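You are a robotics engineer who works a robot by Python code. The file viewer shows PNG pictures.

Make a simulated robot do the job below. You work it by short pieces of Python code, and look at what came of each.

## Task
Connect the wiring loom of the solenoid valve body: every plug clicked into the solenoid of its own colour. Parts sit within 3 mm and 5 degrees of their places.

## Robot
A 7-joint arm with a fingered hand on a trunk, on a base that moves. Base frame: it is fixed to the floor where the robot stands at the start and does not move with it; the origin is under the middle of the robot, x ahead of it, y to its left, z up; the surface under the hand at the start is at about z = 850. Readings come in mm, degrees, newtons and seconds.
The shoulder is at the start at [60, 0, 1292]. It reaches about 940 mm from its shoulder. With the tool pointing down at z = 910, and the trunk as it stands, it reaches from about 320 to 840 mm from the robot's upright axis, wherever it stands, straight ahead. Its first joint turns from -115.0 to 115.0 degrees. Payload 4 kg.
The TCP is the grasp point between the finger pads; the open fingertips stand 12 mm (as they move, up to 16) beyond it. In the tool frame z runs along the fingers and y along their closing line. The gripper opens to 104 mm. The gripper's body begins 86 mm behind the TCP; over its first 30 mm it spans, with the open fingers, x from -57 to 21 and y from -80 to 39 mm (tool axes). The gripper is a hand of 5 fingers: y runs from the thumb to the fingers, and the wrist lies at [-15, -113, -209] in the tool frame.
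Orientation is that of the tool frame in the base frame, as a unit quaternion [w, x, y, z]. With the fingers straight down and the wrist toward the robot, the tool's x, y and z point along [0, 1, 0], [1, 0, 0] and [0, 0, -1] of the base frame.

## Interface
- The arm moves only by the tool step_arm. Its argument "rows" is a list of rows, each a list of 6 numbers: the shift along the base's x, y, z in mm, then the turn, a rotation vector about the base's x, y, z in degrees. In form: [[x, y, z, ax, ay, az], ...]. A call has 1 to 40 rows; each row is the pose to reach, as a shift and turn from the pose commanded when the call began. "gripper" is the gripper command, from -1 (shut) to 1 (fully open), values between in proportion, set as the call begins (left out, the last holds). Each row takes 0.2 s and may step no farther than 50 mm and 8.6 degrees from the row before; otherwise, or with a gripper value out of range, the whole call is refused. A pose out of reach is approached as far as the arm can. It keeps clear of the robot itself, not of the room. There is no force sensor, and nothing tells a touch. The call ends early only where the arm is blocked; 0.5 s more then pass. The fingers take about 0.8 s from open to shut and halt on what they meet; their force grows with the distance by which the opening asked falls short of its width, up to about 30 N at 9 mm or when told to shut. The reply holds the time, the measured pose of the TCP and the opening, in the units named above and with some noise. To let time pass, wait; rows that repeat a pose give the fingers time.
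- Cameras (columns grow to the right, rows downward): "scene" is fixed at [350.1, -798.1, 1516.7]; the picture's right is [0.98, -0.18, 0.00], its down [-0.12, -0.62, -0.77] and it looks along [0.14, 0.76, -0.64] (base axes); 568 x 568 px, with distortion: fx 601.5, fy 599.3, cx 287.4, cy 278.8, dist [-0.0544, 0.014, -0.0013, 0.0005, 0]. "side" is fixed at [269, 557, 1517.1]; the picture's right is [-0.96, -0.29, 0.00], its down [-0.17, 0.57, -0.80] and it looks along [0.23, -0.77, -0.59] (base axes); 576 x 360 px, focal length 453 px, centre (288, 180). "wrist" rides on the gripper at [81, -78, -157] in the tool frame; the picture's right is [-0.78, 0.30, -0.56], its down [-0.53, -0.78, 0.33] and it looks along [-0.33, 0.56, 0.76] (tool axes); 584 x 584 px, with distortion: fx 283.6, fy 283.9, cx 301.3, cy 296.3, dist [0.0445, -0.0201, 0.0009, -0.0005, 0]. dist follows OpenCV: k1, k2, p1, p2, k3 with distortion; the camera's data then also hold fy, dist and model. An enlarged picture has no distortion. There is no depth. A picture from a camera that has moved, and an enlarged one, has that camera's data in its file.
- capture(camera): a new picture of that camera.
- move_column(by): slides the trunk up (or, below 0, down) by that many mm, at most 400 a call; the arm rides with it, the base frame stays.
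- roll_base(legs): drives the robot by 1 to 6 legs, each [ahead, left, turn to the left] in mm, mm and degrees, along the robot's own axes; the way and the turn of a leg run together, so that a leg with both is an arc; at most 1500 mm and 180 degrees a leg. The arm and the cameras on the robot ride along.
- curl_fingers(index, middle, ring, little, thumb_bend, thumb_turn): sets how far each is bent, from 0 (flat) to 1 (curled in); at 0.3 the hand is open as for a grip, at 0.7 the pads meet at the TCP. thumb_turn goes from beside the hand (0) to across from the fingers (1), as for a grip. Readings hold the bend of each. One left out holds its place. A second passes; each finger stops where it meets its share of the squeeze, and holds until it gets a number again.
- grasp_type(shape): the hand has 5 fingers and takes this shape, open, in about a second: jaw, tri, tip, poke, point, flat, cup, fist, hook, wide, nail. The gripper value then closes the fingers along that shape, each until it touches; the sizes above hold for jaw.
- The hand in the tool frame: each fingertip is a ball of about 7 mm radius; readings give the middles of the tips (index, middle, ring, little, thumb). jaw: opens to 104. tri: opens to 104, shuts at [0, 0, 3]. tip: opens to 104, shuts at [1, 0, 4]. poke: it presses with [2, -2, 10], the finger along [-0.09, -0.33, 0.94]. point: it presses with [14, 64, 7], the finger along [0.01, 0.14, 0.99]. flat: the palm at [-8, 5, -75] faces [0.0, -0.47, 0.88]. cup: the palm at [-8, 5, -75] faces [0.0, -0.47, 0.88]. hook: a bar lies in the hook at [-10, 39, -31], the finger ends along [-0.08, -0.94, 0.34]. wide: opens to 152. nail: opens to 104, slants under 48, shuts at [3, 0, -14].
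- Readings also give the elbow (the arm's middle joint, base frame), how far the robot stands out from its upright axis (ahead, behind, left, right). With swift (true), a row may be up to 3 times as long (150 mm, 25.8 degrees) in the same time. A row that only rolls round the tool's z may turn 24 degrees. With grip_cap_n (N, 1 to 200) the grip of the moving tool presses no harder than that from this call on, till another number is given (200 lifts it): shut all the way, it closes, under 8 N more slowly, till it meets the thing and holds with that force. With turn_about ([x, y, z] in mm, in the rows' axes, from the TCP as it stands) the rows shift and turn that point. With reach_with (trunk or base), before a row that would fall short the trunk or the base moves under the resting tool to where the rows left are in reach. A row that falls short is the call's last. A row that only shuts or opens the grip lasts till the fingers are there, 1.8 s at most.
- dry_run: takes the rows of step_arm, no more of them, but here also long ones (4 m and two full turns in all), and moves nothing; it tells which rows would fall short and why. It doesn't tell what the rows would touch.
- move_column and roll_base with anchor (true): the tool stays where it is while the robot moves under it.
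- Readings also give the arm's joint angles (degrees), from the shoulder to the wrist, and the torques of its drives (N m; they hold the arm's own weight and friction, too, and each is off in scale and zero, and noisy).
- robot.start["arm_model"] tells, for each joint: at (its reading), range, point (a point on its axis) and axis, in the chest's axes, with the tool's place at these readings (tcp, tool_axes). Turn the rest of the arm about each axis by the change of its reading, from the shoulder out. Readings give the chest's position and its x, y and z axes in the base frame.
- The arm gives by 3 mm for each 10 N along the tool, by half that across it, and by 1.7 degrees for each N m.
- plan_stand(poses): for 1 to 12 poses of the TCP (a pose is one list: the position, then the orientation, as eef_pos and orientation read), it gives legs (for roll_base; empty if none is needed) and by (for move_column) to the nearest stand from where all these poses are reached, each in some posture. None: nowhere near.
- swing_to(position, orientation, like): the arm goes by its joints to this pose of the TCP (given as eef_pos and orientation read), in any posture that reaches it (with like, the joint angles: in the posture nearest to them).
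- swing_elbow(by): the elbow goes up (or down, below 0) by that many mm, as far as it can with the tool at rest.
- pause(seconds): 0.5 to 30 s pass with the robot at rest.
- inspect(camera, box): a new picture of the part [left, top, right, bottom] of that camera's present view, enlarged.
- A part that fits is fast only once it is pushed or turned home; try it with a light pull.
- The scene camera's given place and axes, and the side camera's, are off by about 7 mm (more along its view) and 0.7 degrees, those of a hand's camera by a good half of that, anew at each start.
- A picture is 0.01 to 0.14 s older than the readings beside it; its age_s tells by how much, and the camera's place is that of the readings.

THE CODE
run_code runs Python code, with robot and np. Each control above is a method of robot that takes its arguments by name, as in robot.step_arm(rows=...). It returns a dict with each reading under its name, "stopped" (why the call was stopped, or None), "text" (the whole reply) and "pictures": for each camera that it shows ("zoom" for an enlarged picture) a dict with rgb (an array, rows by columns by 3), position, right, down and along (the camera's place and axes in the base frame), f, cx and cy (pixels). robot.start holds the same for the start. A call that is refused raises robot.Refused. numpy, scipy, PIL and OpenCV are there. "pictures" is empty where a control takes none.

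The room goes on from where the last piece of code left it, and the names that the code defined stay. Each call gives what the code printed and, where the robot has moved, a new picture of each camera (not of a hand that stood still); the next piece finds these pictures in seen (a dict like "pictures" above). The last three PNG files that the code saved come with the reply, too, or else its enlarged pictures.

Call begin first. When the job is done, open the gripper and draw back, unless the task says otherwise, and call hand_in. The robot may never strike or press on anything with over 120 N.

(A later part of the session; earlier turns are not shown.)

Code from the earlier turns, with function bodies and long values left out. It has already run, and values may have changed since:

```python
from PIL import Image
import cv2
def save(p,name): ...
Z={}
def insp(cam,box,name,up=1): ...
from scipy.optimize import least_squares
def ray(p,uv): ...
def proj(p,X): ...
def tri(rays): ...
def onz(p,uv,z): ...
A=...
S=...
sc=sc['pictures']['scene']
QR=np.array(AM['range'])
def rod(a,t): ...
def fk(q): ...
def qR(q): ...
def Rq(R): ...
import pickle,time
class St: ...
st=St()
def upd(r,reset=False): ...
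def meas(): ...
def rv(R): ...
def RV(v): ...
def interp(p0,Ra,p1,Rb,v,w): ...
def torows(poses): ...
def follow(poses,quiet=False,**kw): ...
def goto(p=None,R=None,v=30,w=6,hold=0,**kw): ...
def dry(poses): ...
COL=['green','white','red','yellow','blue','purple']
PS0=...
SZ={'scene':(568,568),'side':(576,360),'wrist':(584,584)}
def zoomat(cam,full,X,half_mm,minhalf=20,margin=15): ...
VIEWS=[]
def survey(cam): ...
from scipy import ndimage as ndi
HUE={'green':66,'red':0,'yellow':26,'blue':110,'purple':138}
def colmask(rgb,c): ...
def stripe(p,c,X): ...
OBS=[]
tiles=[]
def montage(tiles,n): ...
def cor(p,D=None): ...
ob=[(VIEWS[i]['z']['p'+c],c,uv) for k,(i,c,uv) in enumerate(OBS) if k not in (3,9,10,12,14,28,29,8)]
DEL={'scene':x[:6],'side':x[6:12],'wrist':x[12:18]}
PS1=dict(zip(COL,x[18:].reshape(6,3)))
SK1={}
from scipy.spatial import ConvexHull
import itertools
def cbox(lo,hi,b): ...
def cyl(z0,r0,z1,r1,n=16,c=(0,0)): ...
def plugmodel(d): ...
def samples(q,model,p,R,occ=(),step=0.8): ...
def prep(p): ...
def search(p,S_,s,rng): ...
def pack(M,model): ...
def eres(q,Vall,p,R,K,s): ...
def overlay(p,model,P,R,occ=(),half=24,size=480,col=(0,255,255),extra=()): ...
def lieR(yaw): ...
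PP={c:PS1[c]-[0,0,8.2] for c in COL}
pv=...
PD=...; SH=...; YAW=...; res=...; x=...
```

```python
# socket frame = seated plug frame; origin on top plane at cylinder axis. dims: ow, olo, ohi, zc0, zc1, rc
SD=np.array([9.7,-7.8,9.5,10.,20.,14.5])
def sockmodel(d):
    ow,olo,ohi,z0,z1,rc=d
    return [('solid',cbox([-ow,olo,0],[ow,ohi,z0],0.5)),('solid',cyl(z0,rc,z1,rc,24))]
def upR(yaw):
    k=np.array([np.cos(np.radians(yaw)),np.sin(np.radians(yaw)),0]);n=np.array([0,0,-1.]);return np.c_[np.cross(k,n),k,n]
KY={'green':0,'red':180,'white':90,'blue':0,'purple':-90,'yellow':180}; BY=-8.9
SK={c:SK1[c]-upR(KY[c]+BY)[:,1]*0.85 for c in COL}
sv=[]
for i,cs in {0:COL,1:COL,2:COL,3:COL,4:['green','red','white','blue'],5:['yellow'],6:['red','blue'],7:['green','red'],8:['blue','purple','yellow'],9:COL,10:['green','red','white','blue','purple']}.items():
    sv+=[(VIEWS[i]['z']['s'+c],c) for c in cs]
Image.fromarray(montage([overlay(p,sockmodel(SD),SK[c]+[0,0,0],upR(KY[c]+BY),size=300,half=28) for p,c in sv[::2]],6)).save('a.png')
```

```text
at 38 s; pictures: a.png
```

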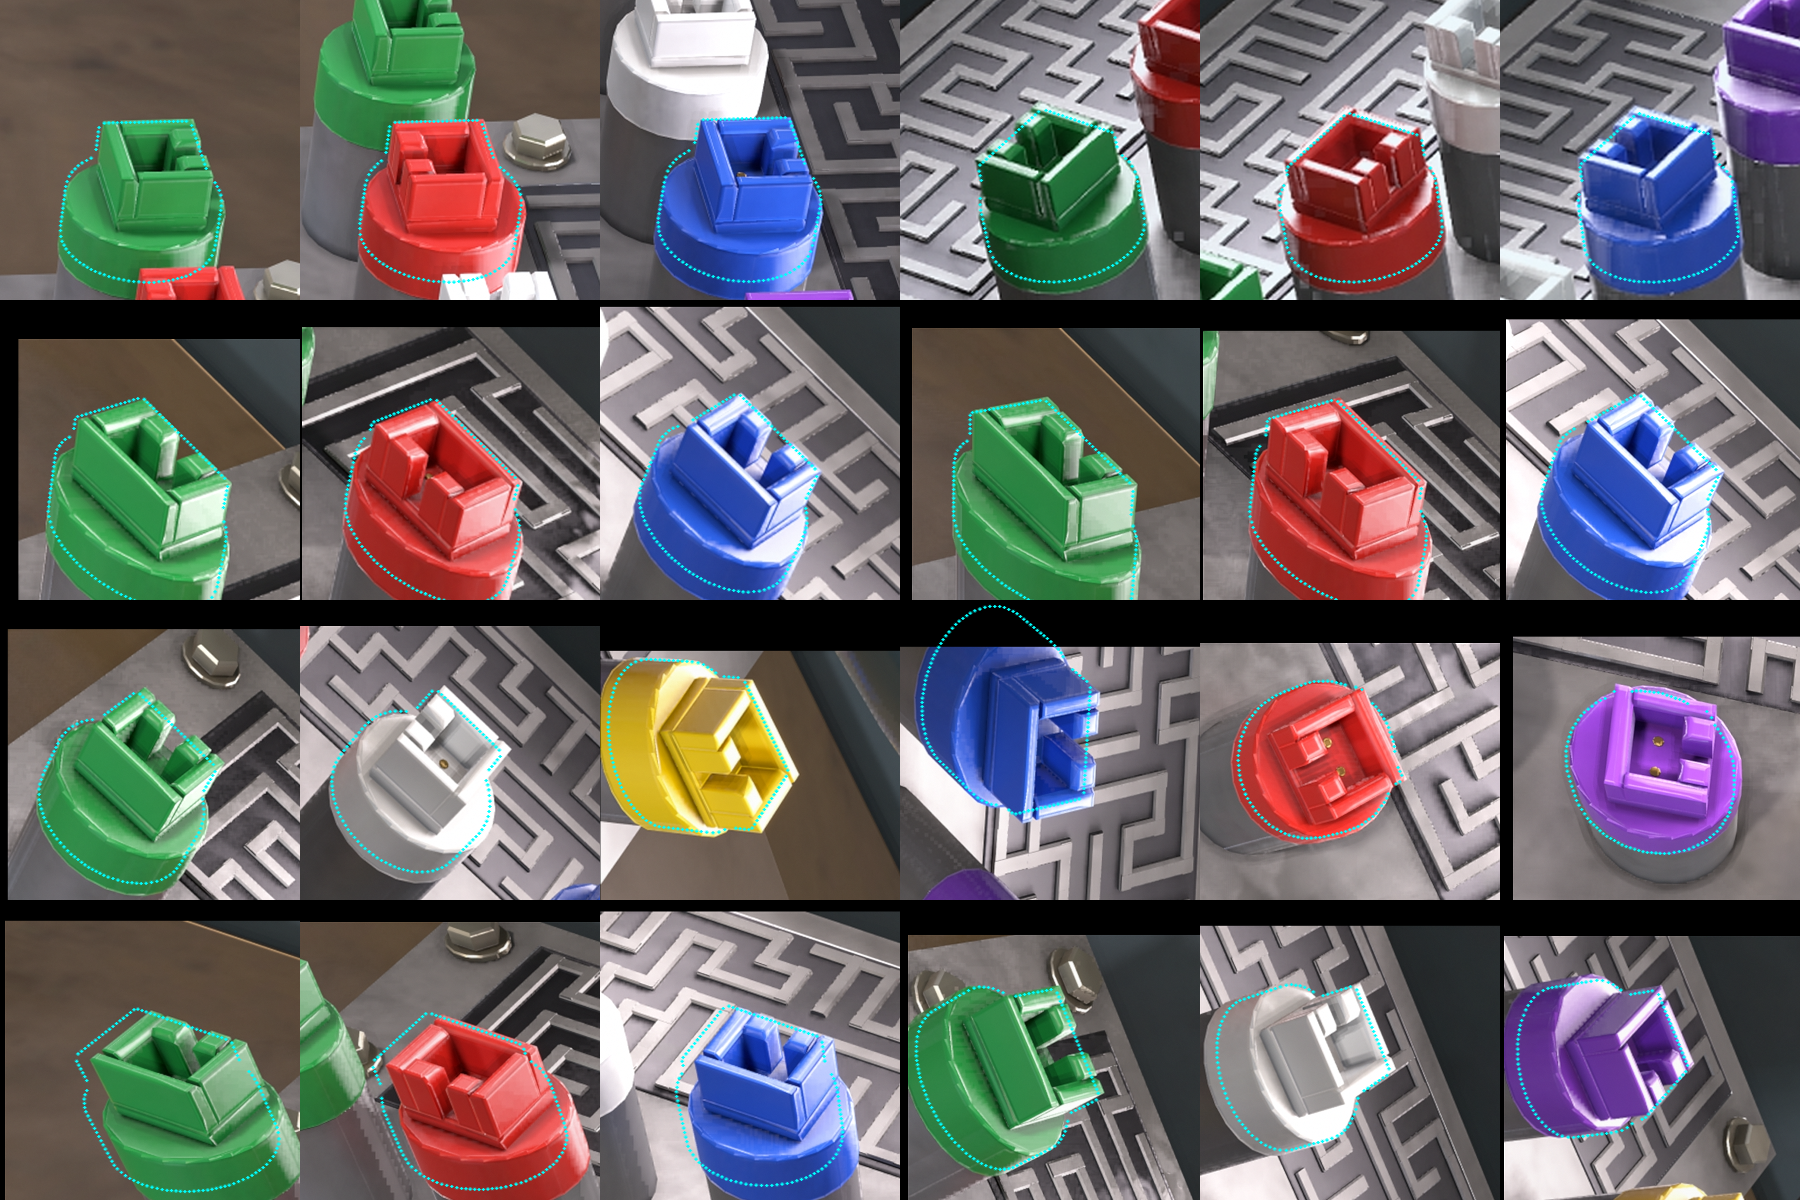

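```python
SD=np.array([9.9,-7.9,9.6,10.,23.,14.6]); PD[12]=9.8
def vidx(p):
    for i,V in enumerate(VIEWS):
        if any(p is z for z in V['z'].values()): return i
allv=[(p,c,'p',vidx(p)) for p,c in pv]+[(p,c,'s',vidx(p)) for p,c in sv]
NV=len(VIEWS); PV=np.zeros((NV,6))
PPz=871.3; SKz=951.0
def corv(p,D,pvv):
    q=cor(p,D); Rr=RV(pvv[3:]); q['position']=q['position']+pvv[:3]
    for k in('right','down','along'): q[k]=Rr@q[k]
    return q
def unpack(x):
    D={'scene':x[:6],'side':x[6:12],'wrist':x[12:18]}
    P={c:np.r_[x[18+2*i:20+2*i],x[30]] for i,c in enumerate(COL)}; Y=dict(zip(COL,x[31:37]))
    S_={c:np.r_[x[37+2*i:39+2*i],x[49]] for i,c in enumerate(COL)}
    return D,P,Y,S_,x[50],x[51:57],np.vstack([np.zeros((2,6)),x[57:].reshape(-1,6)])
x=np.r_[DEL['scene'],DEL['side'],DEL['wrist'],np.array([PP[c][:2] for c in COL]).ravel(),PPz,[YAW[c] for c in COL],np.array([SK[c][:2] for c in COL]).ravel(),SKz,BY,SD,np.zeros(6*(NV-2))]
from scipy.sparse import lil_matrix
t0=time.time()
for rng in (3,2,1.2,0.8):
    D,P,Y,S_,by,sd_,pvs=unpack(x); Ks=[]; pm=plugmodel(PD); Vp=np.vstack([V for _,V in pm])
    for p,c,t,i in allv:
        q=corv(p,D,pvs[i]); mo,pp,RR=(pm,P[c],lieR(Y[c])) if t=='p' else (sockmodel(sd_),S_[c],upR(KY[c]+by))
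        sm,s=samples(q,mo,pp,RR,step=1.2); Ks.append((pack(search(p,sm,s,rng),mo),s))
    def res(x):
        D,P,Y,S_,by,sd_,pvs=unpack(x); Vs=np.vstack([V for _,V in sockmodel(sd_)]); o=[]
        for (p,c,t,i),(K,s) in zip(allv,Ks):
            q=corv(p,D,pvs[i])
            o.append(eres(q,Vp,P[c],lieR(Y[c]),K,s) if t=='p' else eres(q,Vs,S_[c],upR(KY[c]+by),K,s))
        o=np.concatenate(o); o=np.sign(o)*np.sqrt(2*(np.sqrt(1+(o/0.12)**2)-1))*0.3
        return np.r_[o,x[:18]/np.array([7,7,10,.7,.7,.7]*2+[4,4,5,.4,.4,.4]),(pvs[2:]/[.7,.7,.7,.15,.15,.15]).ravel()]
    x=least_squares(res,x,max_nfev=4).x; print(time.time()-t0)
D,P,Y,S_,by,sd_,pvs=unpack(x); XBA=x
print(D,P,Y,S_,by,sd_,pvs,sep='\n')
```

```text
17.28876495361328
32.24119210243225
48.18900513648987
65.9234209060669
{'scene': array([  3.25,   0.65, -15.04,  -0.07,   0.  ,   0.5 ]), 'side': array([-2.19,  5.57, -1.81, -0.05, -0.19,  0.26]), 'wrist': array([-0.56,  2.08,  3.99, -0.6 ,  0.25,  0.36])}
{'green': array([454.85,  73.62, 869.75]), 'white': array([527.78, 132.82, 869.75]), 'red': array([636.34, 153.31, 869.75]), 'yellow': array([ 399.23, -293.18,  869.75]), 'blue': array([ 451.6 , -370.92,  869.75]), 'purple': array([ 549.21, -422.61,  869.75])}
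{'green': np.float64(99.85097007328201), 'white': np.float64(108.97794559678668), 'red': np.float64(93.04205323227971), 'yellow': np.float64(-116.06385207217421), 'blue': np.float64(-124.28355016645152), 'purple': np.float64(-109.01077660539497)}
{'green': array([697.47, -31.47, 950.51]), 'white': array([ 683.38, -124.58,  950.51]), 'red': array([690.39, -78.03, 950.51]), 'yellow': array([ 662.38, -264.23,  950.51]), 'blue': array([ 676.37, -171.12,  950.51]), 'purple': array([ 669.35, -217.71,  950.51])}
-8.554566206802589
[ 9.64 -7.69  9.64 12.81 24.38 15.01]
[[ 0.    0.    0.    0.    0.    0.  ]
 [ 0.    0.    0.    0.    0.    0.  ]
 [-0.36 -0.6   0.1   0.05 -0.03 -0.07]
 [ 0.89  0.18 -0.72 -0.02  0.   -0.03]
 [ 0.04  0.68 -0.57 -0.1   0.01 -0.06]
 [-0.03  0.49 -0.04 -0.01  0.   -0.06]
 [ 0.04  0.1   0.12  0.    0.08  0.  ]
 [ 0.26 -0.12  0.18 -0.01 -0.08  0.04]
 [-0.48  0.04  0.62  0.01  0.06  0.  ]
 [ 0.04 -0.38  0.49  0.04 -0.02  0.1 ]
 [-0.42 -0.37 -0.18  0.02 -0.02 -0.  ]]
at 38 s; pictures: none, as the robot has not moved
```

```python
DEL=D; PP=P; YAW=Y; SK=S_; BY=by; SD=sd_; ZT=862.3
def graspR(Rp,th,opt):
    a,k,n=Rp.T; c,s=np.cos(np.radians(th)),np.sin(np.radians(th))
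    z=-k*c+n*s; xx=-(k*s+n*c)*(1 if opt=='A' else -1)
    return np.c_[xx,np.cross(z,xx),z]
TIP=np.array([0.3,0,3.3])
def chest(): return np.array(st.r['chest position'],float),np.array(st.r['chest axes'],float).T
def ik(p,R,q,ch=None,iters=60,center=0.0):
    cp,cR=chest() if ch is None else ch
    pt=cR.T@(p-cp); Rt=cR.T@R; q=np.array(q,float); mid=QR.mean(1); half=(QR[:,1]-QR[:,0])/2
    for it in range(iters):
        t,Rf,pts,ax=fk(q); e=np.r_[(pt-t)/300,np.radians(rv(Rt@Rf.T))]
        J=np.vstack([np.cross(ax,t-pts).T/300,ax.T]); Jp=J.T@np.linalg.inv(J@J.T+1e-3*np.eye(6))
        dq=Jp@e
        if center and it<iters-8: dq+=(np.eye(7)-Jp@J)@(-center*((q-mid)/half)**5)
        m=np.abs(dq).max()
        if m>0.3: dq*=0.3/m
        q=np.clip(q+np.degrees(dq),QR[:,0],QR[:,1])
        if not center and np.linalg.norm(e)<2e-4: break
    t,Rf,pts,ax=fk(q); err=np.linalg.norm(pt-t)+np.linalg.norm(rv(Rt@Rf.T))
    return q,err,pts@cR.T+cp
rs=np.random.default_rng(0)
def iks(p,R,ch=None,n=8):
    out=[]
    for i in range(n):
        q,e,pts=ik(p,R,[40,40,20,100,20,20,-70] if i==0 else rs.uniform(QR[:,0]*.7,QR[:,1]*.7),ch,iters=50,center=0.3)
        if e<1 and not any(np.abs(q-o[1]).max()<40 for o in out): out.append((np.minimum(q-QR[:,0],QR[:,1]-q).min(),q,pts))
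    return sorted(out,key=lambda o:-o[0])
def show(nm,p,R,ch=None):
    o=iks(p,R,ch); print(nm,'NONE' if not o else '')
    for m,q,pts in o[:3]: print('    m%.0f'%m,np.round(q),'elbow',np.round(pts[3]),'wrist',np.round(pts[5]))
for c,opt in [('purple','A'),('white','B'),('red','B'),('yellow','A'),('blue','A'),('green','B'),('green','A')]:
    th=50 if opt=='A' else 40
    R=graspR(lieR(YAW[c]),th,opt); show(f'{c} {opt} pick',PP[c]-R@TIP,R)
    if c in('blue','green'): th=80
    R=graspR(upR(KY[c]+BY),th,opt); show(f'{c} {opt} ins',SK[c]+[0,0,11]-R@TIP,R)
HZ1=insp('side',[260,10,420,150],'a',2); HZ2=insp('scene',[150,30,350,230],'b',1.6)
```

```text
purple A pick 
    m69 [ 13.  86. -24.  72.  58. -27. -68.] elbow [ 400.  -80. 1315.] wrist [ 492. -241. 1018.]
    m64 [ 43.  86.  21.  72.  40. -51. -99.] elbow [ 314. -239. 1320.] wrist [ 492. -241. 1018.]
    m50 [ -7. 105. -61.  72.  10.  -6.  21.] elbow [ 396.   42. 1200.] wrist [ 492. -241. 1018.]
purple A ins 
    m55 [ 50.  82.  27.  57.  41.  39. -57.] elbow [ 285. -263. 1344.] wrist [ 535. -347. 1114.]
    m50 [ 21.  82. -31.  57. -78. -65. 112.] elbow [ 383. -126. 1340.] wrist [ 535. -347. 1114.]
    m48 [ 64.  98.  69.  57. -30.  37. -21.] elbow [ 212. -311. 1245.] wrist [ 535. -347. 1114.]
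white B pick 
    m61 [  8.  78.   2.  91. -76. -47.  68.] elbow [ 400.  -46. 1366.] wrist [ 469.  -44. 1023.]
    m59 [ 45.  96.  47.  91.  26.   8. -75.] elbow [ 307. -246. 1259.] wrist [ 469.  -44. 1023.]
    m59 [  35.   87.   34.   91.   76.   19. -113.] elbow [ 348. -198. 1313.] wrist [ 469.  -44. 1023.]
white B ins 
    m70 [-21.  77. -27.  72. -71.  31.  72.] elbow [ 378.  123. 1374.] wrist [ 594.   44. 1110.]
    m52 [  12.   76.   27.   72.   65.  -63. -110.] elbow [ 394.  -68. 1375.] wrist [ 594.   44. 1110.]
    m51 [-42. 104. -78.  72.  52.  24.  -7.] elbow [ 312.  228. 1206.] wrist [ 594.   44. 1110.]
red B pick 
    m64 [-15.  83. -21.  78. -50. -51.  90.] elbow [ 397.   89. 1333.] wrist [ 531.   -1. 1023.]
    m57 [ 35.  98.  51.  78. -35.  -3.   1.] elbow [ 345. -197. 1245.] wrist [ 531.   -1. 1023.]
    m55 [ 37. 100.  55.  78.  27.  -3. -65.] elbow [ 337. -205. 1230.] wrist [ 531.   -1. 1023.]
red B ins 
    m61 [ 12.  70. -11.  83. -69. -54. -28.] elbow [ 381.  -69. 1415.] wrist [ 522. -167. 1110.]
    m50 [  62.  102.   72.   83.  -61.   16. -107.] elbow [ 219. -303. 1222.] wrist [ 522. -167. 1110.]
    m42 [ 65. 113.  84.  83.  97. -27.  82.] elbow [ 198. -291. 1158.] wrist [ 522. -167. 1110.]
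yellow A pick 
    m46 [-37. 108. -53. 106.  13. -10.  40.] elbow [ 326.  200. 1183.] wrist [ 365. -106. 1018.]
    m46 [  9.  78. -10. 106.  54. -53. -53.] elbow [ 399.  -55. 1363.] wrist [ 365. -106. 1018.]
    m34 [  22.   78.    2.  106. -130.   63.  118.] elbow [ 378. -126. 1367.] wrist [ 365. -106. 1018.]
yellow A ins 
    m68 [-17.  83. -50.  84.  35.  -1.  95.] elbow [ 392.  105. 1333.] wrist [ 533. -130. 1114.]
    m62 [-22.  90. -60.  84. 102.   8.  38.] elbow [ 384.  134. 1290.] wrist [ 533. -130. 1114.]
    m51 [ 47.  82.  48.  84.  45. -64.  -3.] elbow [ 297. -253. 1342.] wrist [ 533. -130. 1114.]
blue A pick 
    m64 [  6.  83. -24.  88.  75. -33. -66.] elbow [ 407.  -34. 1333.] wrist [ 444. -181. 1018.]
    m58 [   5.   83.  -25.   88. -104.   33.  114.] elbow [ 407.  -31. 1332.] wrist [ 444. -181. 1018.]
    m50 [-19. 105. -58.  88.  -7.   2.  51.] elbow [ 380.  110. 1202.] wrist [ 444. -181. 1018.]
blue A ins NONE
green B pick 
    m46 [ 64.  98.  45. 106. -50.  -3.  -9.] elbow [ 210. -312. 1244.] wrist [ 368.  -92. 1023.]
    m46 [ 22.  77.   5. 106. -67. -49.  48.] elbow [ 378. -124. 1371.] wrist [ 368.  -92. 1023.]
    m45 [ 67. 100.  47. 106.  17.  -2. -78.] elbow [ 196. -316. 1229.] wrist [ 368.  -92. 1023.]
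green B ins 
    m17 [ -16.  101.  -96.   19. -117.  -94.  -87.] elbow [ 390.   97. 1225.] wrist [ 736.   77. 1173.]
    m17 [  1.  93.  46.  19. 101. -97. -68.] elbow [ 410.   -3. 1273.] wrist [ 736.   77. 1173.]
    m17 [-15.  96. -65.  19.  32.  90.  97.] elbow [ 396.   93. 1257.] wrist [ 736.   77. 1173.]
green A pick 
    m23 [ -1.  87. -13.  61.  38.  92. 125.] elbow [ 410.    9. 1309.] wrist [ 593.  -58. 1018.]
    m16 [ 40. 113.  75.  61. 127. -99.  -7.] elbow [ 309. -206. 1158.] wrist [ 593.  -58. 1018.]
    m15 [ -11.   91.  -32.   61. -125. -100.  -62.] elbow [ 404.   69. 1284.] wrist [ 593.  -58. 1018.]
green A ins 
    m3 [  11.   99.  -44.    5. -100.  -92.   84.] elbow [ 400.  -66. 1241.] wrist [ 732. -151. 1168.]
    m3 [ 15. 100.  86.   5. -50.  91. -92.] elbow [ 393.  -89. 1231.] wrist [ 732. -151. 1168.]
    m3 [ 12.  98. -26.   5.  63.  91. -95.] elbow [ 400.  -70. 1243.] wrist [ 732. -151. 1168.]
at 38 s; pictures: a.png, b.png
```

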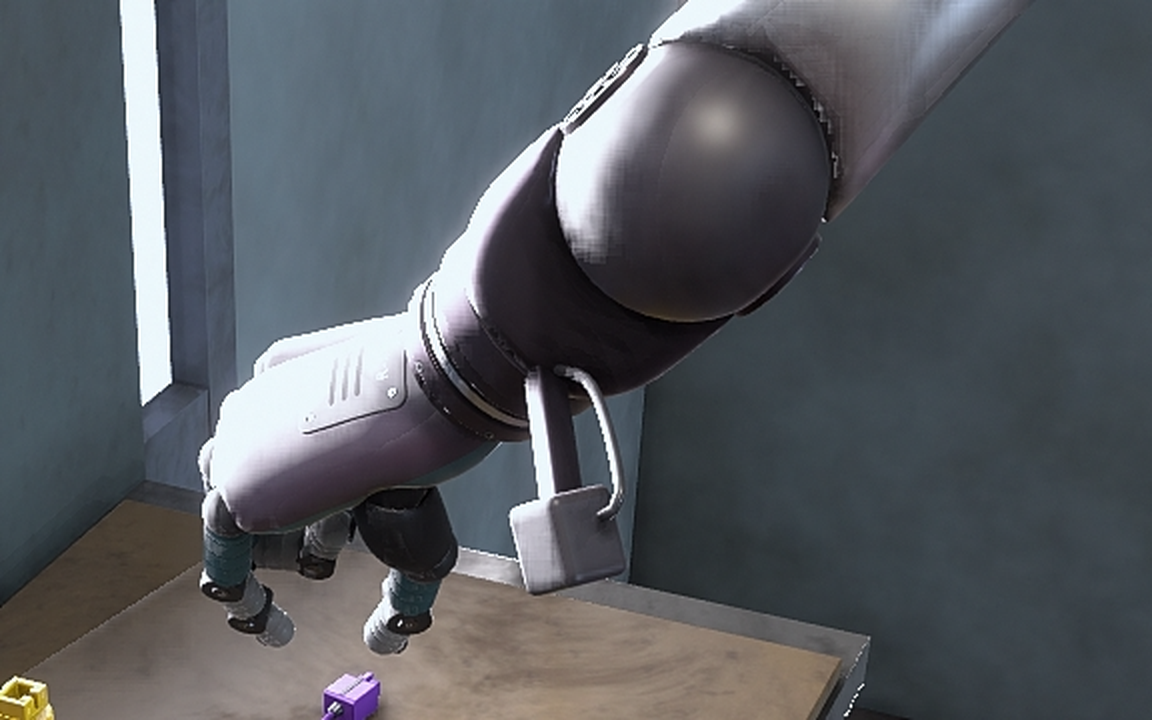

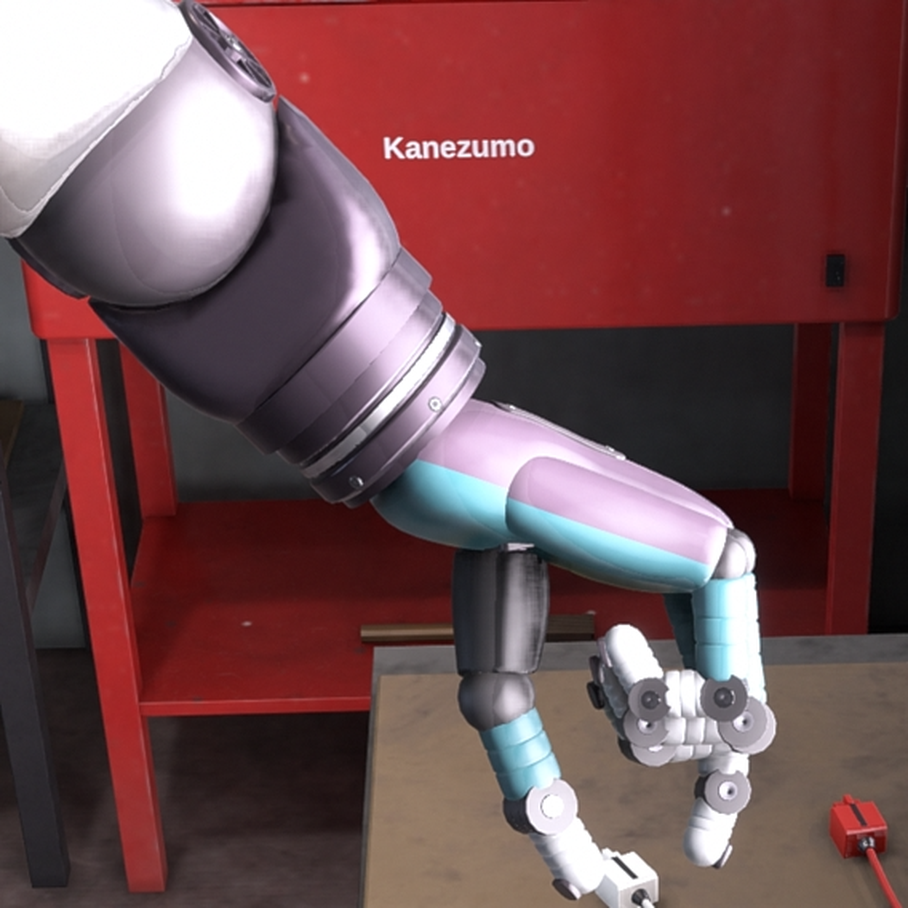

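```python
HZ1['cam']='side';HZ2['cam']='scene'
tp,tR=meas(); print(st.r['fingertips'])
def tool_at_x(p,uv,xt):
    o,d=ray(cor(p),uv); o=tR.T@(o-tp); d=tR.T@d; return o+d*(xt-o[0])/d[0]
for nm,uv,xt in [('lPIP',(723,697),-50),('lDIP',(650,700),-46),('ltip',(622,645),-37),('rPIP',(745,722),-36),('rDIP',(647,728),-33),('mPIP',(755,735),-17),('mDIP',(643,742),-16),('iDIP',(728,792),-4),('itip',(706,848),0.5),('tIP',(552,805),-8),('ttip',(588,868),0),('tMCP',(496,700),3),('tbase',(502,560),3),('lMCP',(735,553),-48)]:
    print(nm,tool_at_x(HZ2,np.array(uv)/1.6,xt))
for nm,uv,xt in [('iPIP',(222,586),19),('iDIP',(247,622),12),('iMCP',(222,505),12),('tIP',(410,622),9),('tMCP',(420,555),3),('cam',(568,540),86),('camc',(530,594),100)]:
    print(nm,tool_at_x(HZ1,np.array(uv)/2,xt))
```

```text
[[-0.6, 20.1, 3.9], [-8.2, -3.8, -47.3], [-25.3, -7.5, -54.9], [-35.8, -8.0, -61.9], [0.1, -21.0, 3.0]]
lPIP [-50.    14.7  -44.89]
lDIP [-46.    -5.31 -47.6 ]
ltip [-37.    -7.99 -63.01]
rPIP [-36.    25.21 -34.77]
rDIP [-33.    -3.21 -38.33]
mPIP [-17.    34.67 -27.66]
mDIP [-16.     0.45 -32.2 ]
iDIP [ -4.    28.33 -10.58]
itip [ 0.5  20.31  5.46]
tIP [ -8.   -27.56 -18.41]
ttip [  0.   -17.53   3.6 ]
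tMCP [  3.   -35.93 -50.19]
tbase [  3.   -27.08 -89.24]
lMCP [-48.    25.12 -82.97]
iPIP [ 19.    32.76 -49.72]
iDIP [ 12.    27.32 -18.62]
iMCP [ 12.    30.47 -86.09]
tIP [  9.   -31.02 -20.26]
tMCP [  3.   -34.47 -52.21]
cam [  86.    -84.57 -175.85]
camc [ 100.    -75.06 -168.7 ]
at 38 s; pictures: none, as the robot has not moved
```

```python
HS={'cam':(86,-85,-174,27),'wrist':(-15,-113,-209,55),'fl1':(-15,-71,-153,43),'fl2':(-15,-55,-132,36),'palm1':(-38,-10,-100,21),'palm2':(2,-10,-100,21),'lMCP':(-47,25,-82,12),'iMCP':(12,30,-86,12),
'lPIP':(-43,15,-45,11),'lDIP':(-39,-5,-47,10),'rPIP':(-28,25,-37,12),'rDIP':(-26,-3,-40,10),'mPIP':(-9,34,-31,12),'mDIP':(-8,1,-34,10),'iPIP':(9,36,-44,12),'iDIP':(4,29,-14,10),'tIP':(0,-30,-19,11),'tMCP':(3,-36,-51,13),'tbase':(3,-28,-85,17)}
HSa=np.array(list(HS.values()),float); HSn=list(HS)
ex=upR(BY)[:,1]; ey=np.cross([0,0,1],ex)
WALL=np.array([875,288,0.])@ex+3
print('wall dist',WALL-SK['blue']@ex, onz(cor(dict(sc,cam='scene')),(567,450),ZT)@ex-SK['blue']@ex, onz(cor(dict(sc,cam='scene')),(433,170),ZT)@ex-SK['blue']@ex)
PLUGGED=[]
def clear(p,R,skip=None):
    C=HSa[:,:3]@R.T+p; r=HSa[:,3]; o={}
    def put(k,d): i=int(np.argmin(d)); o[k]=(round(float(d[i]),1),HSn[i])
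    put('table',C[:,2]-ZT-r); put('wall',WALL-C@ex-r)
    mid=(SK['white']+SK['blue'])/2; L=np.c_[(C-mid)@ex,(C-mid)@ey,C[:,2]]
    put('body',np.linalg.norm(np.maximum(np.maximum([-50,-160,0]-L,L-[105,160,900]),0),axis=1)-r)
    ds=[]
    for c in COL:
        rad=np.linalg.norm(C[:,:2]-SK[c][:2],axis=1); top=SK[c][2]+(28 if c in PLUGGED else 0)
        ds.append(np.hypot(np.maximum(rad-14,0),np.maximum(C[:,2]-top,0))-r)
    put('sock',np.min(ds,0)); return o
def clearpath(poses):
    best={}
    for p,R in poses:
        for k,v in clear(p,R).items():
            if k not in best or v[0]<best[k][0]: best[k]=v
    return best
for c,opt,th in [('purple','A',50),('white','B',35),('red','B',35),('yellow','A',50)]:
    R=graspR(lieR(YAW[c]),th,opt); print(c,'pick',clear(PP[c]+[0,0,1.3]-R@TIP,R))
    R=graspR(upR(KY[c]+BY),th,opt); print(c,'ins',clear(SK[c]+[0,0,11]-R@TIP,R))
c='purple'; Rg=graspR(lieR(YAW[c]),50,'A'); pg=PP[c]+[0,0,1.3]-Rg@TIP
path=interp(st.p,st.R,pg+[0,0,130],Rg,30,6); path+=interp(*path[-1],pg+[0,0,35],Rg,20,6)
print(clearpath(path)); print(dry(path))
follow(path,gripper=-0.3); upd(robot.pause(seconds=0.7))
```

```text
wall dist 131.12346093333394 149.0467484263969 139.41553600026987
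purple pick {'table': (7.0, 'iDIP'), 'wall': (164.2, 'iMCP'), 'body': (49.6, 'palm2'), 'sock': (87.6, 'iMCP')}
purple ins {'table': (97.4, 'lPIP'), 'wall': (83.1, 'iPIP'), 'body': (59.7, 'lPIP'), 'sock': (11.0, 'lPIP')}
white pick {'table': (12.5, 'lPIP'), 'wall': (248.6, 'lMCP'), 'body': (73.6, 'lMCP'), 'sock': (121.7, 'lMCP')}
white ins {'table': (96.1, 'iDIP'), 'wall': (83.1, 'iPIP'), 'body': (58.4, 'iDIP'), 'sock': (16.3, 'iDIP')}
red pick {'table': (12.5, 'lPIP'), 'wall': (164.9, 'lMCP'), 'body': (39.4, 'palm1'), 'sock': (77.5, 'lMCP')}
red ins {'table': (96.1, 'iDIP'), 'wall': (134.8, 'lPIP'), 'body': (58.4, 'iDIP'), 'sock': (10.7, 'iDIP')}
yellow pick {'table': (7.0, 'iDIP'), 'wall': (323.6, 'iMCP'), 'body': (143.7, 'iMCP'), 'sock': (178.5, 'iMCP')}
yellow ins {'table': (97.4, 'lPIP'), 'wall': (129.4, 'iDIP'), 'body': (61.1, 'lPIP'), 'sock': (18.1, 'tIP')}
{'table': (42.0, 'iDIP'), 'wall': (164.2, 'iMCP'), 'body': (70.5, 'iMCP'), 'sock': (87.6, 'iMCP')}
every row is in reach
fingertips at the last pose, as now bent (base frame): [[567.0, -429.0, 906.0], [555.0, -390.0, 946.0], [551.0, -393.0, 963.0], [550.0, -394.0, 976.0], [529.0, -415.0, 907.0]]
at [548.7, -420.3, 908.6] err [-1.27  0.1   0.2 ] [ 0.04  0.27 -0.26] q [54.3, 85.6, 37.8, 77.4, 34.1, -58.2, -112.0] w 32.9
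at 42 s; pictures: scene, wrist, side
```

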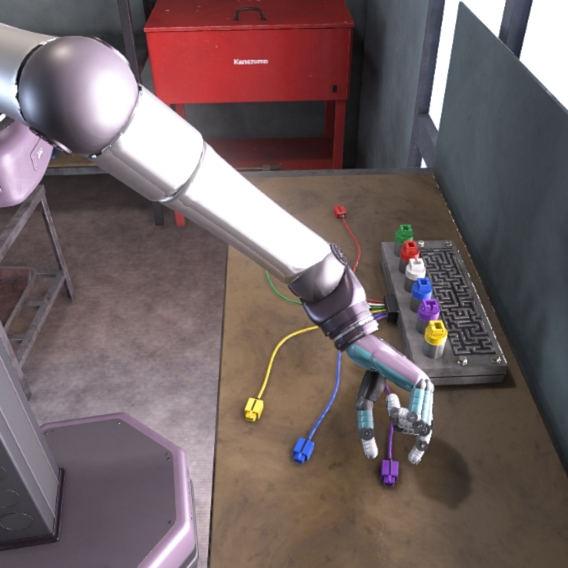

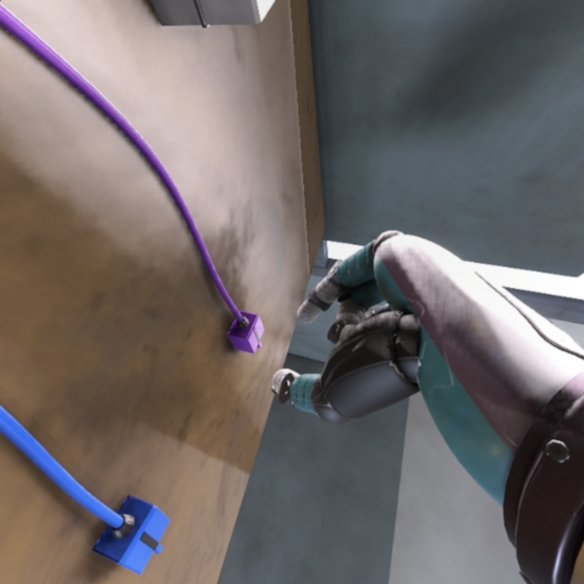

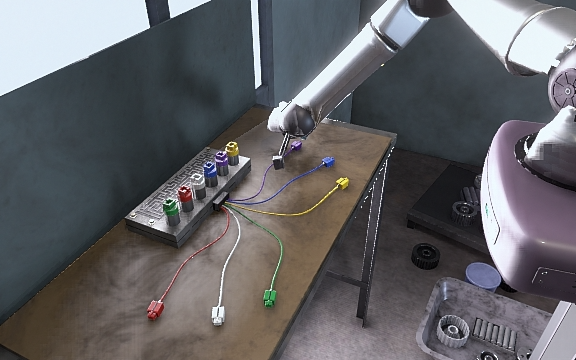

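```python
PM=plugmodel(PD); PMV=np.vstack([V for _,V in PM]); SM=sockmodel(SD); SMV=np.vstack([V for _,V in SM])
def shots(X,cams=('scene','side','wrist'),half=38):
    out={}
    for cam in cams:
        full=dict(robot.capture(camera=cam)['pictures'][cam]); full['cam']=cam
        q=cor(full); u,v=proj(q,X)[0]; W,H=SZ[cam]; dd=(X-q['position'])@q['along']
        if dd<20 or not(0<u<W and 0<v<H): continue
        h=half*q['f']/dd; hw=h*W/H; h=min(h,H/2-1); hw=min(hw,W/2-1); u=np.clip(u,hw,W-hw); v=np.clip(v,h,H-h)
        p=dict(robot.inspect(camera=cam,box=[int(round(t)) for t in (u-hw,v-h,u+hw,v+h)])['pictures']['zoom']); p['cam']=cam; out[cam]=p
    return out
SPH=np.array([[np.cos(a)*np.cos(b),np.sin(a)*np.cos(b),np.sin(b)] for a in np.arange(12)*np.pi/6 for b in np.radians([-60,-30,0,30,60])]+[[0,0,1],[0,0,-1]])
def tips():
    tp,tR=meas(); f=np.array(st.r['fingertips']); return f[0]@tR.T+tp,f[4]@tR.T+tp
def view(sh,P,R,name='a',sock=None,half=32,size=600,occ=None):
    T=[]
    for cam,p in sh.items():
        ex_=[(SM,SK[sock],upR(KY[sock]+BY),(),(255,255,0))] if sock else []
        im=overlay(p,PM,P,R,occ[cam] if occ else (),half=half,size=size,extra=ex_)
        q=cor(p); s=q['f']/((P-q['position'])@q['along']); c=proj(q,P)[0]; k=size/2/half/s
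        for t in tips():
            x=(proj(q,t)[0]-c)*k+size/2; cv2.drawMarker(im,(int(x[0]),int(x[1])),(255,0,255),0,10); cv2.circle(im,(int(x[0]),int(x[1])),int(7*k*q['f']/((t-q['position'])@q['along'])),(255,0,255),1,cv2.LINE_AA)
        T.append(im)
    Image.fromarray(np.hstack(T)).save(name+'.png')
sh=shots(PP[c]+[0,0,15],half=45); view(sh,PP[c],lieR(YAW[c]),half=48); print(meas()[0]-st.p,st.r['fingertips'])
```

```text
[-1.27  0.3   0.1 ] [[0.5, 25.1, 3.5], [-8.2, -3.8, -47.3], [-25.3, -7.5, -54.9], [-35.8, -8.0, -61.9], [0.0, -25.5, 2.9]]
at 42 s; pictures: a.png
```

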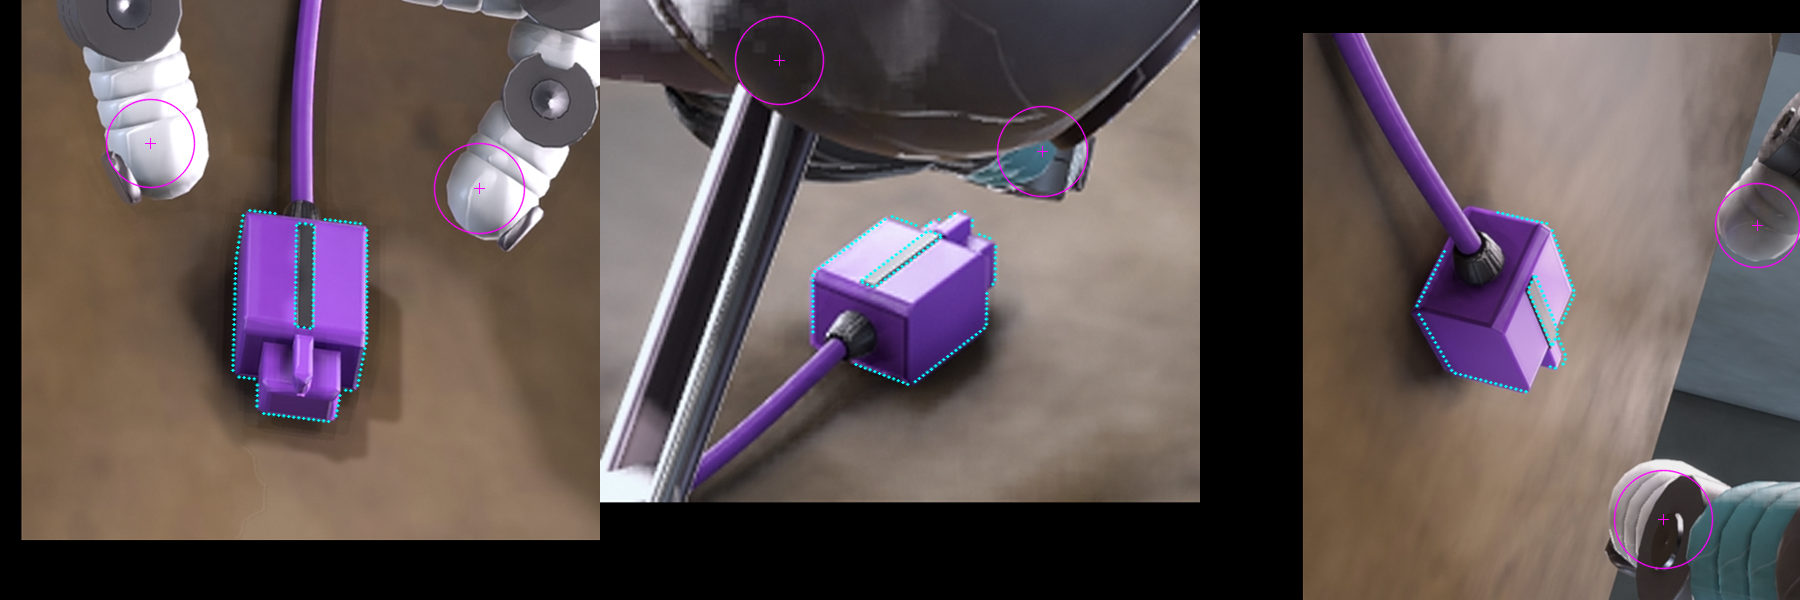

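```python
def settle(p,R,n=3,tol=0.25,**kw):
    for i in range(n):
        upd(robot.pause(seconds=0.5)); mp,mR=meas(); e=p-mp; er=rv(R@mR.T)
        if np.linalg.norm(e)<tol and np.linalg.norm(er)<0.2: break
        assert np.linalg.norm(e)<5,e
        goto(st.p+e,RV(er)@st.R,quiet=True,hold=1,**kw)
    else: upd(robot.pause(seconds=0.5))
    mp,mR=meas(); print('settled err',mp-p,rv(mR@R.T),'cmd-meas',st.p-mp)
pg=PP[c]+[0,0,1.6]-Rg@TIP
settle(pg+[0,0,35],Rg,n=1)
goto(st.p+[0,0,-32],v=10); settle(pg,Rg)
sh=shots(PP[c],half=38); view(sh,PP[c],lieR(YAW[c]),half=36); print(st.r['fingertips'])
```

```text
settled err [-0.47  0.7   0.2 ] [-0.3  -0.17  0.26] cmd-meas [ 1.73 -1.   -0.41]
at [549.1, -420.1, 877.3] err [-2.13  0.6   0.81] [-0.04  0.06  0.02] q [53.4, 88.3, 36.5, 74.9, 32.0, -57.6, -110.1] w 32.9
settled err [ 1.33  1.4  -0.6 ] [ 0.29 -0.19  0.21] cmd-meas [-0.36 -1.69 -0.11]
[[0.5, 25.1, 3.5], [-8.2, -3.8, -47.3], [-25.3, -7.5, -54.9], [-35.8, -8.0, -61.9], [-0.6, -26.6, 2.2]]
at 50 s; pictures: scene, wrist, side, a.png
```

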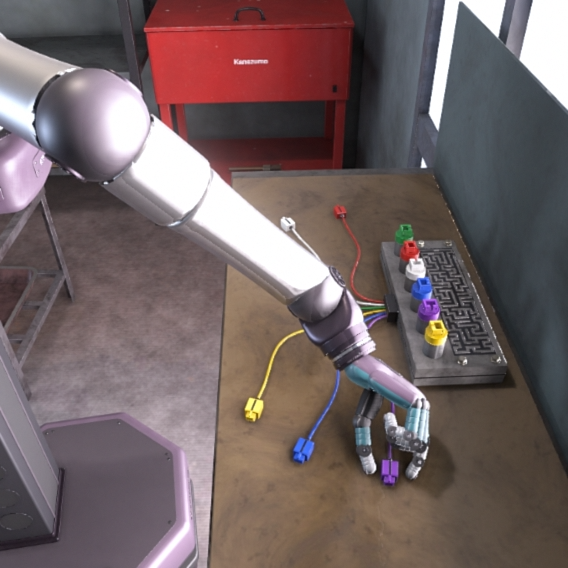

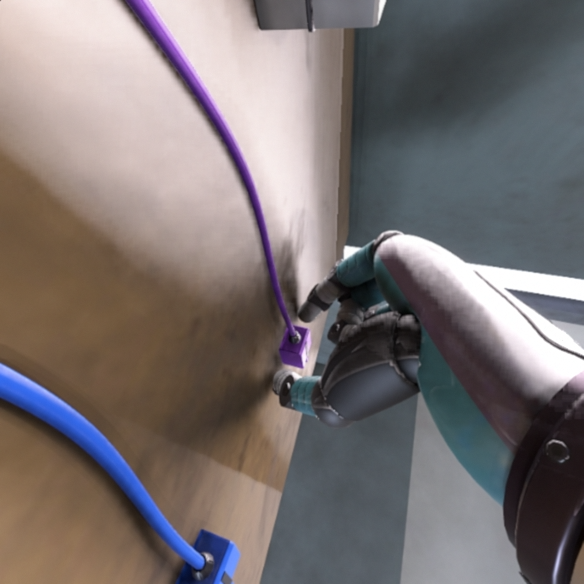

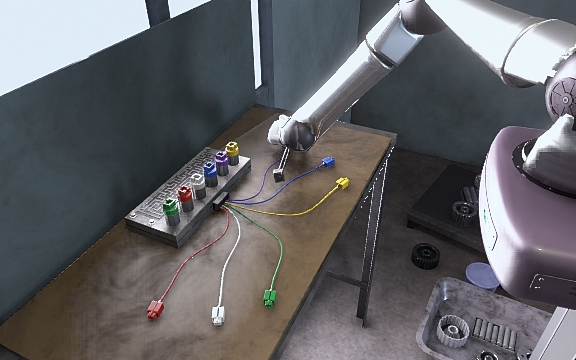

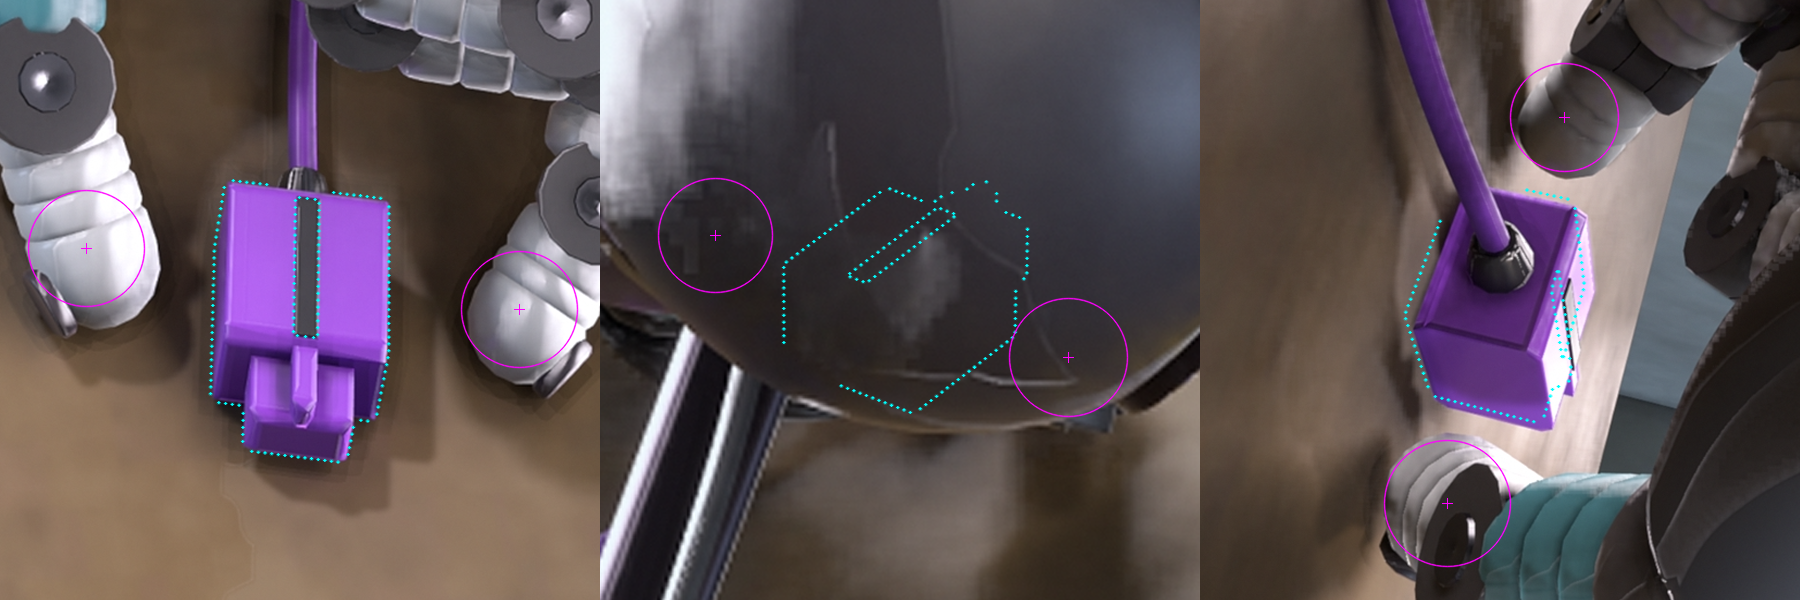

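```python
for i in range(8):
    r=robot.pause(seconds=0.5); upd(r); print(r['t'],np.array(r['eef_pos'])-pg,r['orientation'],r['chest position'],r['fingertips'][0],r['fingertips'][4],r['joint torques'])
sh=shots(PP[c],cams=('scene','wrist'),half=38); view(sh,PP[c],lieR(YAW[c]),half=36)
```

```text
50.1 [ 1.23  1.6  -0.7 ] [0.245, 0.738, 0.528, -0.341] [1.6, -0.5, 1283.1] [0.5, 25.1, 3.5] [0.4, -26.0, 2.4] [-0.09, -21.41, 3.35, -1.93, -0.72, -0.81, 0.04]
50.6 [ 1.23  1.5  -0.6 ] [0.245, 0.738, 0.528, -0.341] [1.6, -0.5, 1283.1] [-0.1, 26.6, 3.3] [0.4, -26.0, 2.4] [0.1, -21.0, 3.45, -2.03, -0.8, -0.8, 0.05]
51.1 [ 1.13  1.4  -0.7 ] [0.245, 0.738, 0.528, -0.341] [1.6, -0.5, 1283.1] [-0.1, 26.6, 3.3] [0.4, -26.0, 2.4] [0.14, -20.68, 3.49, -1.77, -0.97, -0.72, 0.11]
51.7 [ 1.13  1.3  -0.8 ] [0.245, 0.738, 0.528, -0.341] [1.6, -0.6, 1283.1] [-0.1, 26.6, 3.3] [-0.1, -26.2, 1.4] [-0.28, -20.92, 3.75, -1.74, -0.86, -0.79, 0.06]
52.2 [ 1.33  1.7  -0.5 ] [0.244, 0.738, 0.529, -0.342] [1.6, -0.4, 1283.1] [-0.1, 26.6, 3.3] [0.3, -25.9, 3.6] [-0.04, -20.72, 3.26, -1.82, -0.65, -0.74, 0.08]
52.7 [ 1.33  1.5  -0.5 ] [0.245, 0.738, 0.528, -0.341] [1.6, -0.5, 1283.1] [-0.1, 26.6, 3.3] [0.3, -25.9, 3.6] [0.48, -20.71, 3.31, -1.7, -0.69, -0.79, 0.08]
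53.2 [ 1.33  1.5  -0.6 ] [0.244, 0.738, 0.529, -0.342] [1.6, -0.5, 1283.1] [-0.1, 26.6, 3.3] [0.3, -25.9, 3.6] [0.22, -20.58, 3.34, -1.44, -0.64, -0.74, 0.09]
53.7 [ 1.23  1.5  -0.6 ] [0.244, 0.738, 0.529, -0.342] [1.6, -0.5, 1283.1] [-0.1, 26.6, 3.3] [0.3, -25.9, 3.6] [0.38, -20.41, 3.42, -1.52, -0.66, -0.76, 0.12]
at 54 s; pictures: scene, wrist, side, a.png
```

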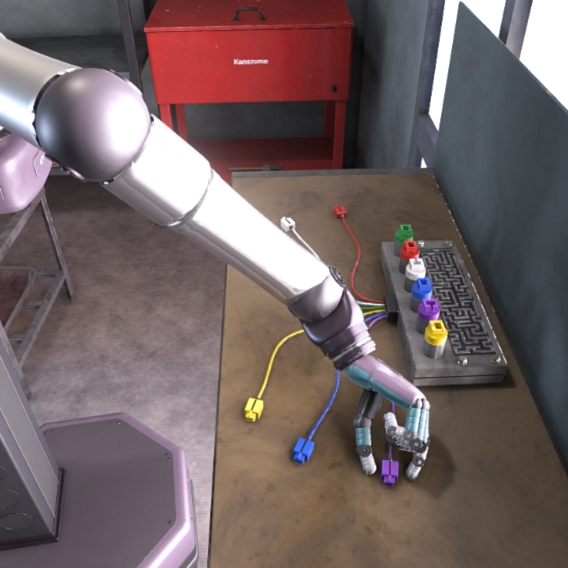

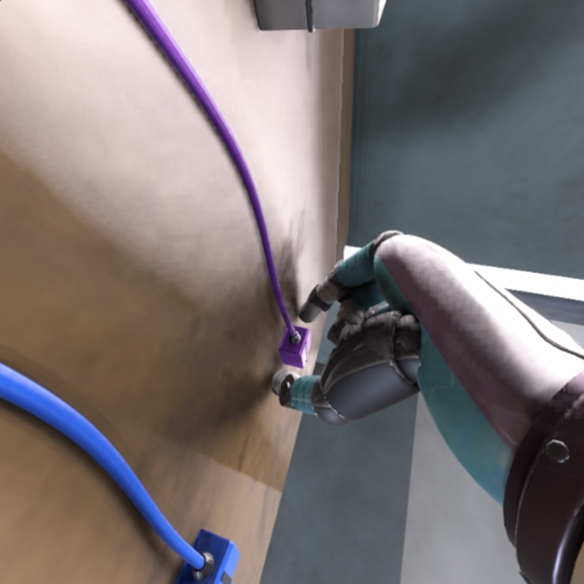

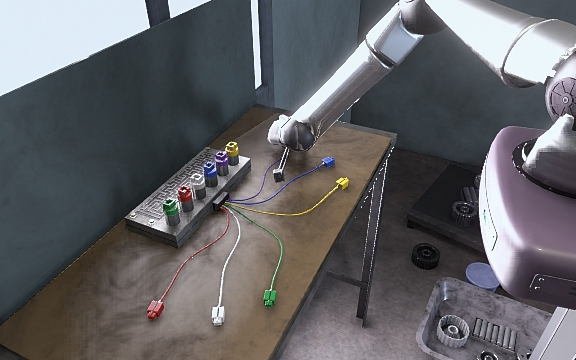

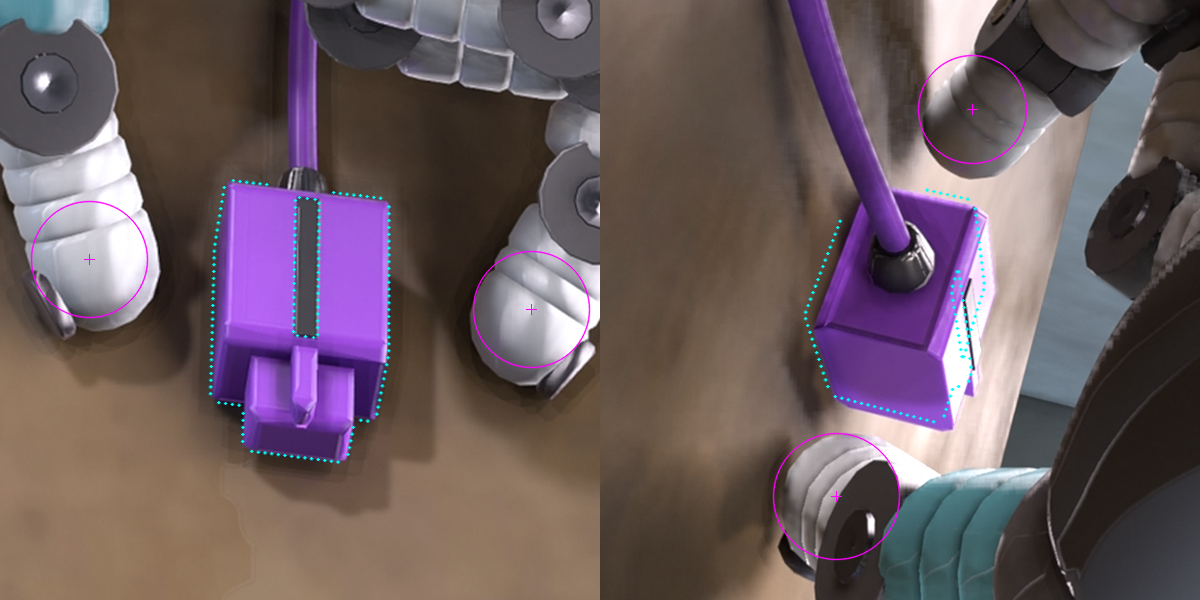

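```python
def rel(d,hold=1,**kw):
    m0=meas()[0]; goto(st.p+np.array(d,float),quiet=True,hold=hold,**kw); m1=meas()[0]; upd(robot.pause(seconds=0.5)); m2=meas()[0]
    print('step',d,'moved',m1-m0,'->',m2-m0,'cmd-meas',st.p-m2,'chest',st.r['chest position'])
rel([0,0,15])
for d in ([0,0,0],[0.5,0,0],[0.5,0,0],[0.5,0,0],[-0.5,0,0],[-0.5,0,0],[-0.5,0,0],[0,-0.5,0],[0,-0.5,0],[0,-0.5,0],[0,0.5,0],[0,0.5,0],[0,0.5,0],[0,0,-0.5],[0,0,-0.5],[0,0,0.5],[0,0,0.5]): rel(d)
```

```text
step [0, 0, 15] moved [-1.1 -0.8 13.3] -> [-0.6 -0.5 13.6] cmd-meas [ 0.34 -1.29  1.29] chest [1.6, -0.6, 1283.1]
step [0, 0, 0] moved [ 0.  -0.1 -0.1] -> [ 0.  -0.1 -0.1] cmd-meas [ 0.34 -1.19  1.39] chest [1.6, -0.6, 1283.1]
step [0.5, 0, 0] moved [0. 0. 0.] -> [0. 0. 0.] cmd-meas [ 0.84 -1.19  1.39] chest [1.6, -0.6, 1283.1]
step [0.5, 0, 0] moved [ 0.4 -1.8  0.7] -> [ 0.3 -1.5  0.8] cmd-meas [1.04 0.31 0.59] chest [1.6, -0.6, 1283.1]
step [0.5, 0, 0] moved [0.5 0.9 0.5] -> [0.6 1.  0.4] cmd-meas [ 0.94 -0.69  0.19] chest [1.6, -0.6, 1283.1]
step [-0.5, 0, 0] moved [-0.4  0.2  0.8] -> [-0.2 -0.3  0.6] cmd-meas [ 0.64 -0.39 -0.41] chest [1.6, -0.6, 1283.1]
step [-0.5, 0, 0] moved [ 0.6  0.5 -0.8] -> [ 0.5  0.3 -0.7] cmd-meas [-0.36 -0.69  0.29] chest [1.6, -0.6, 1283.1]
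step [-0.5, 0, 0] moved [0.1 0.  0. ] -> [0.1 0.  0. ] cmd-meas [-0.96 -0.69  0.29] chest [1.6, -0.6, 1283.1]
step [0, -0.5, 0] moved [-2.9  1.1  0.4] -> [-2.9  1.   0.5] cmd-meas [ 1.94 -2.19 -0.21] chest [1.6, -0.6, 1283.1]
step [0, -0.5, 0] moved [ 1.3 -2.3 -0.3] -> [ 1.2 -2.3 -0.3] cmd-meas [ 0.74 -0.39  0.09] chest [1.6, -0.6, 1283.1]
step [0, -0.5, 0] moved [-0.7 -0.5 -0.9] -> [-0.7 -0.6 -0.9] cmd-meas [ 1.44 -0.29  0.99] chest [1.6, -0.6, 1283.1]
step [0, 0.5, 0] moved [ 0.6 -1.   0.5] -> [ 0.5 -0.8  0.6] cmd-meas [0.94 1.01 0.39] chest [1.6, -0.6, 1283.1]
step [0, 0.5, 0] moved [0.8 1.9 1.9] -> [0.9 2.1 1.7] cmd-meas [ 0.04 -0.59 -1.31] chest [1.6, -0.6, 1283.1]
step [0, 0.5, 0] moved [ 0.9  0.1 -0.6] -> [ 0.9  0.2 -0.7] cmd-meas [-0.86 -0.29 -0.61] chest [1.6, -0.6, 1283.1]
step [0, 0, -0.5] moved [ 0.1  0.3 -0.5] -> [ 0.1  0.4 -0.6] cmd-meas [-0.96 -0.69 -0.51] chest [1.6, -0.6, 1283.1]
step [0, 0, -0.5] moved [-1.8 -0.5  0.1] -> [-1.8 -0.1 -0.1] cmd-meas [ 0.84 -0.59 -0.91] chest [1.6, -0.6, 1283.1]
step [0, 0, 0.5] moved [0.  0.  0.1] -> [0.  0.  0.1] cmd-meas [ 0.84 -0.59 -0.51] chest [1.6, -0.6, 1283.1]
step [0, 0, 0.5] moved [ 0.1  1.  -0.7] -> [ 0.2  1.  -0.6] cmd-meas [ 0.64 -1.59  0.59] chest [1.6, -0.6, 1283.1]
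at 73 s; pictures: scene, wrist, side
```

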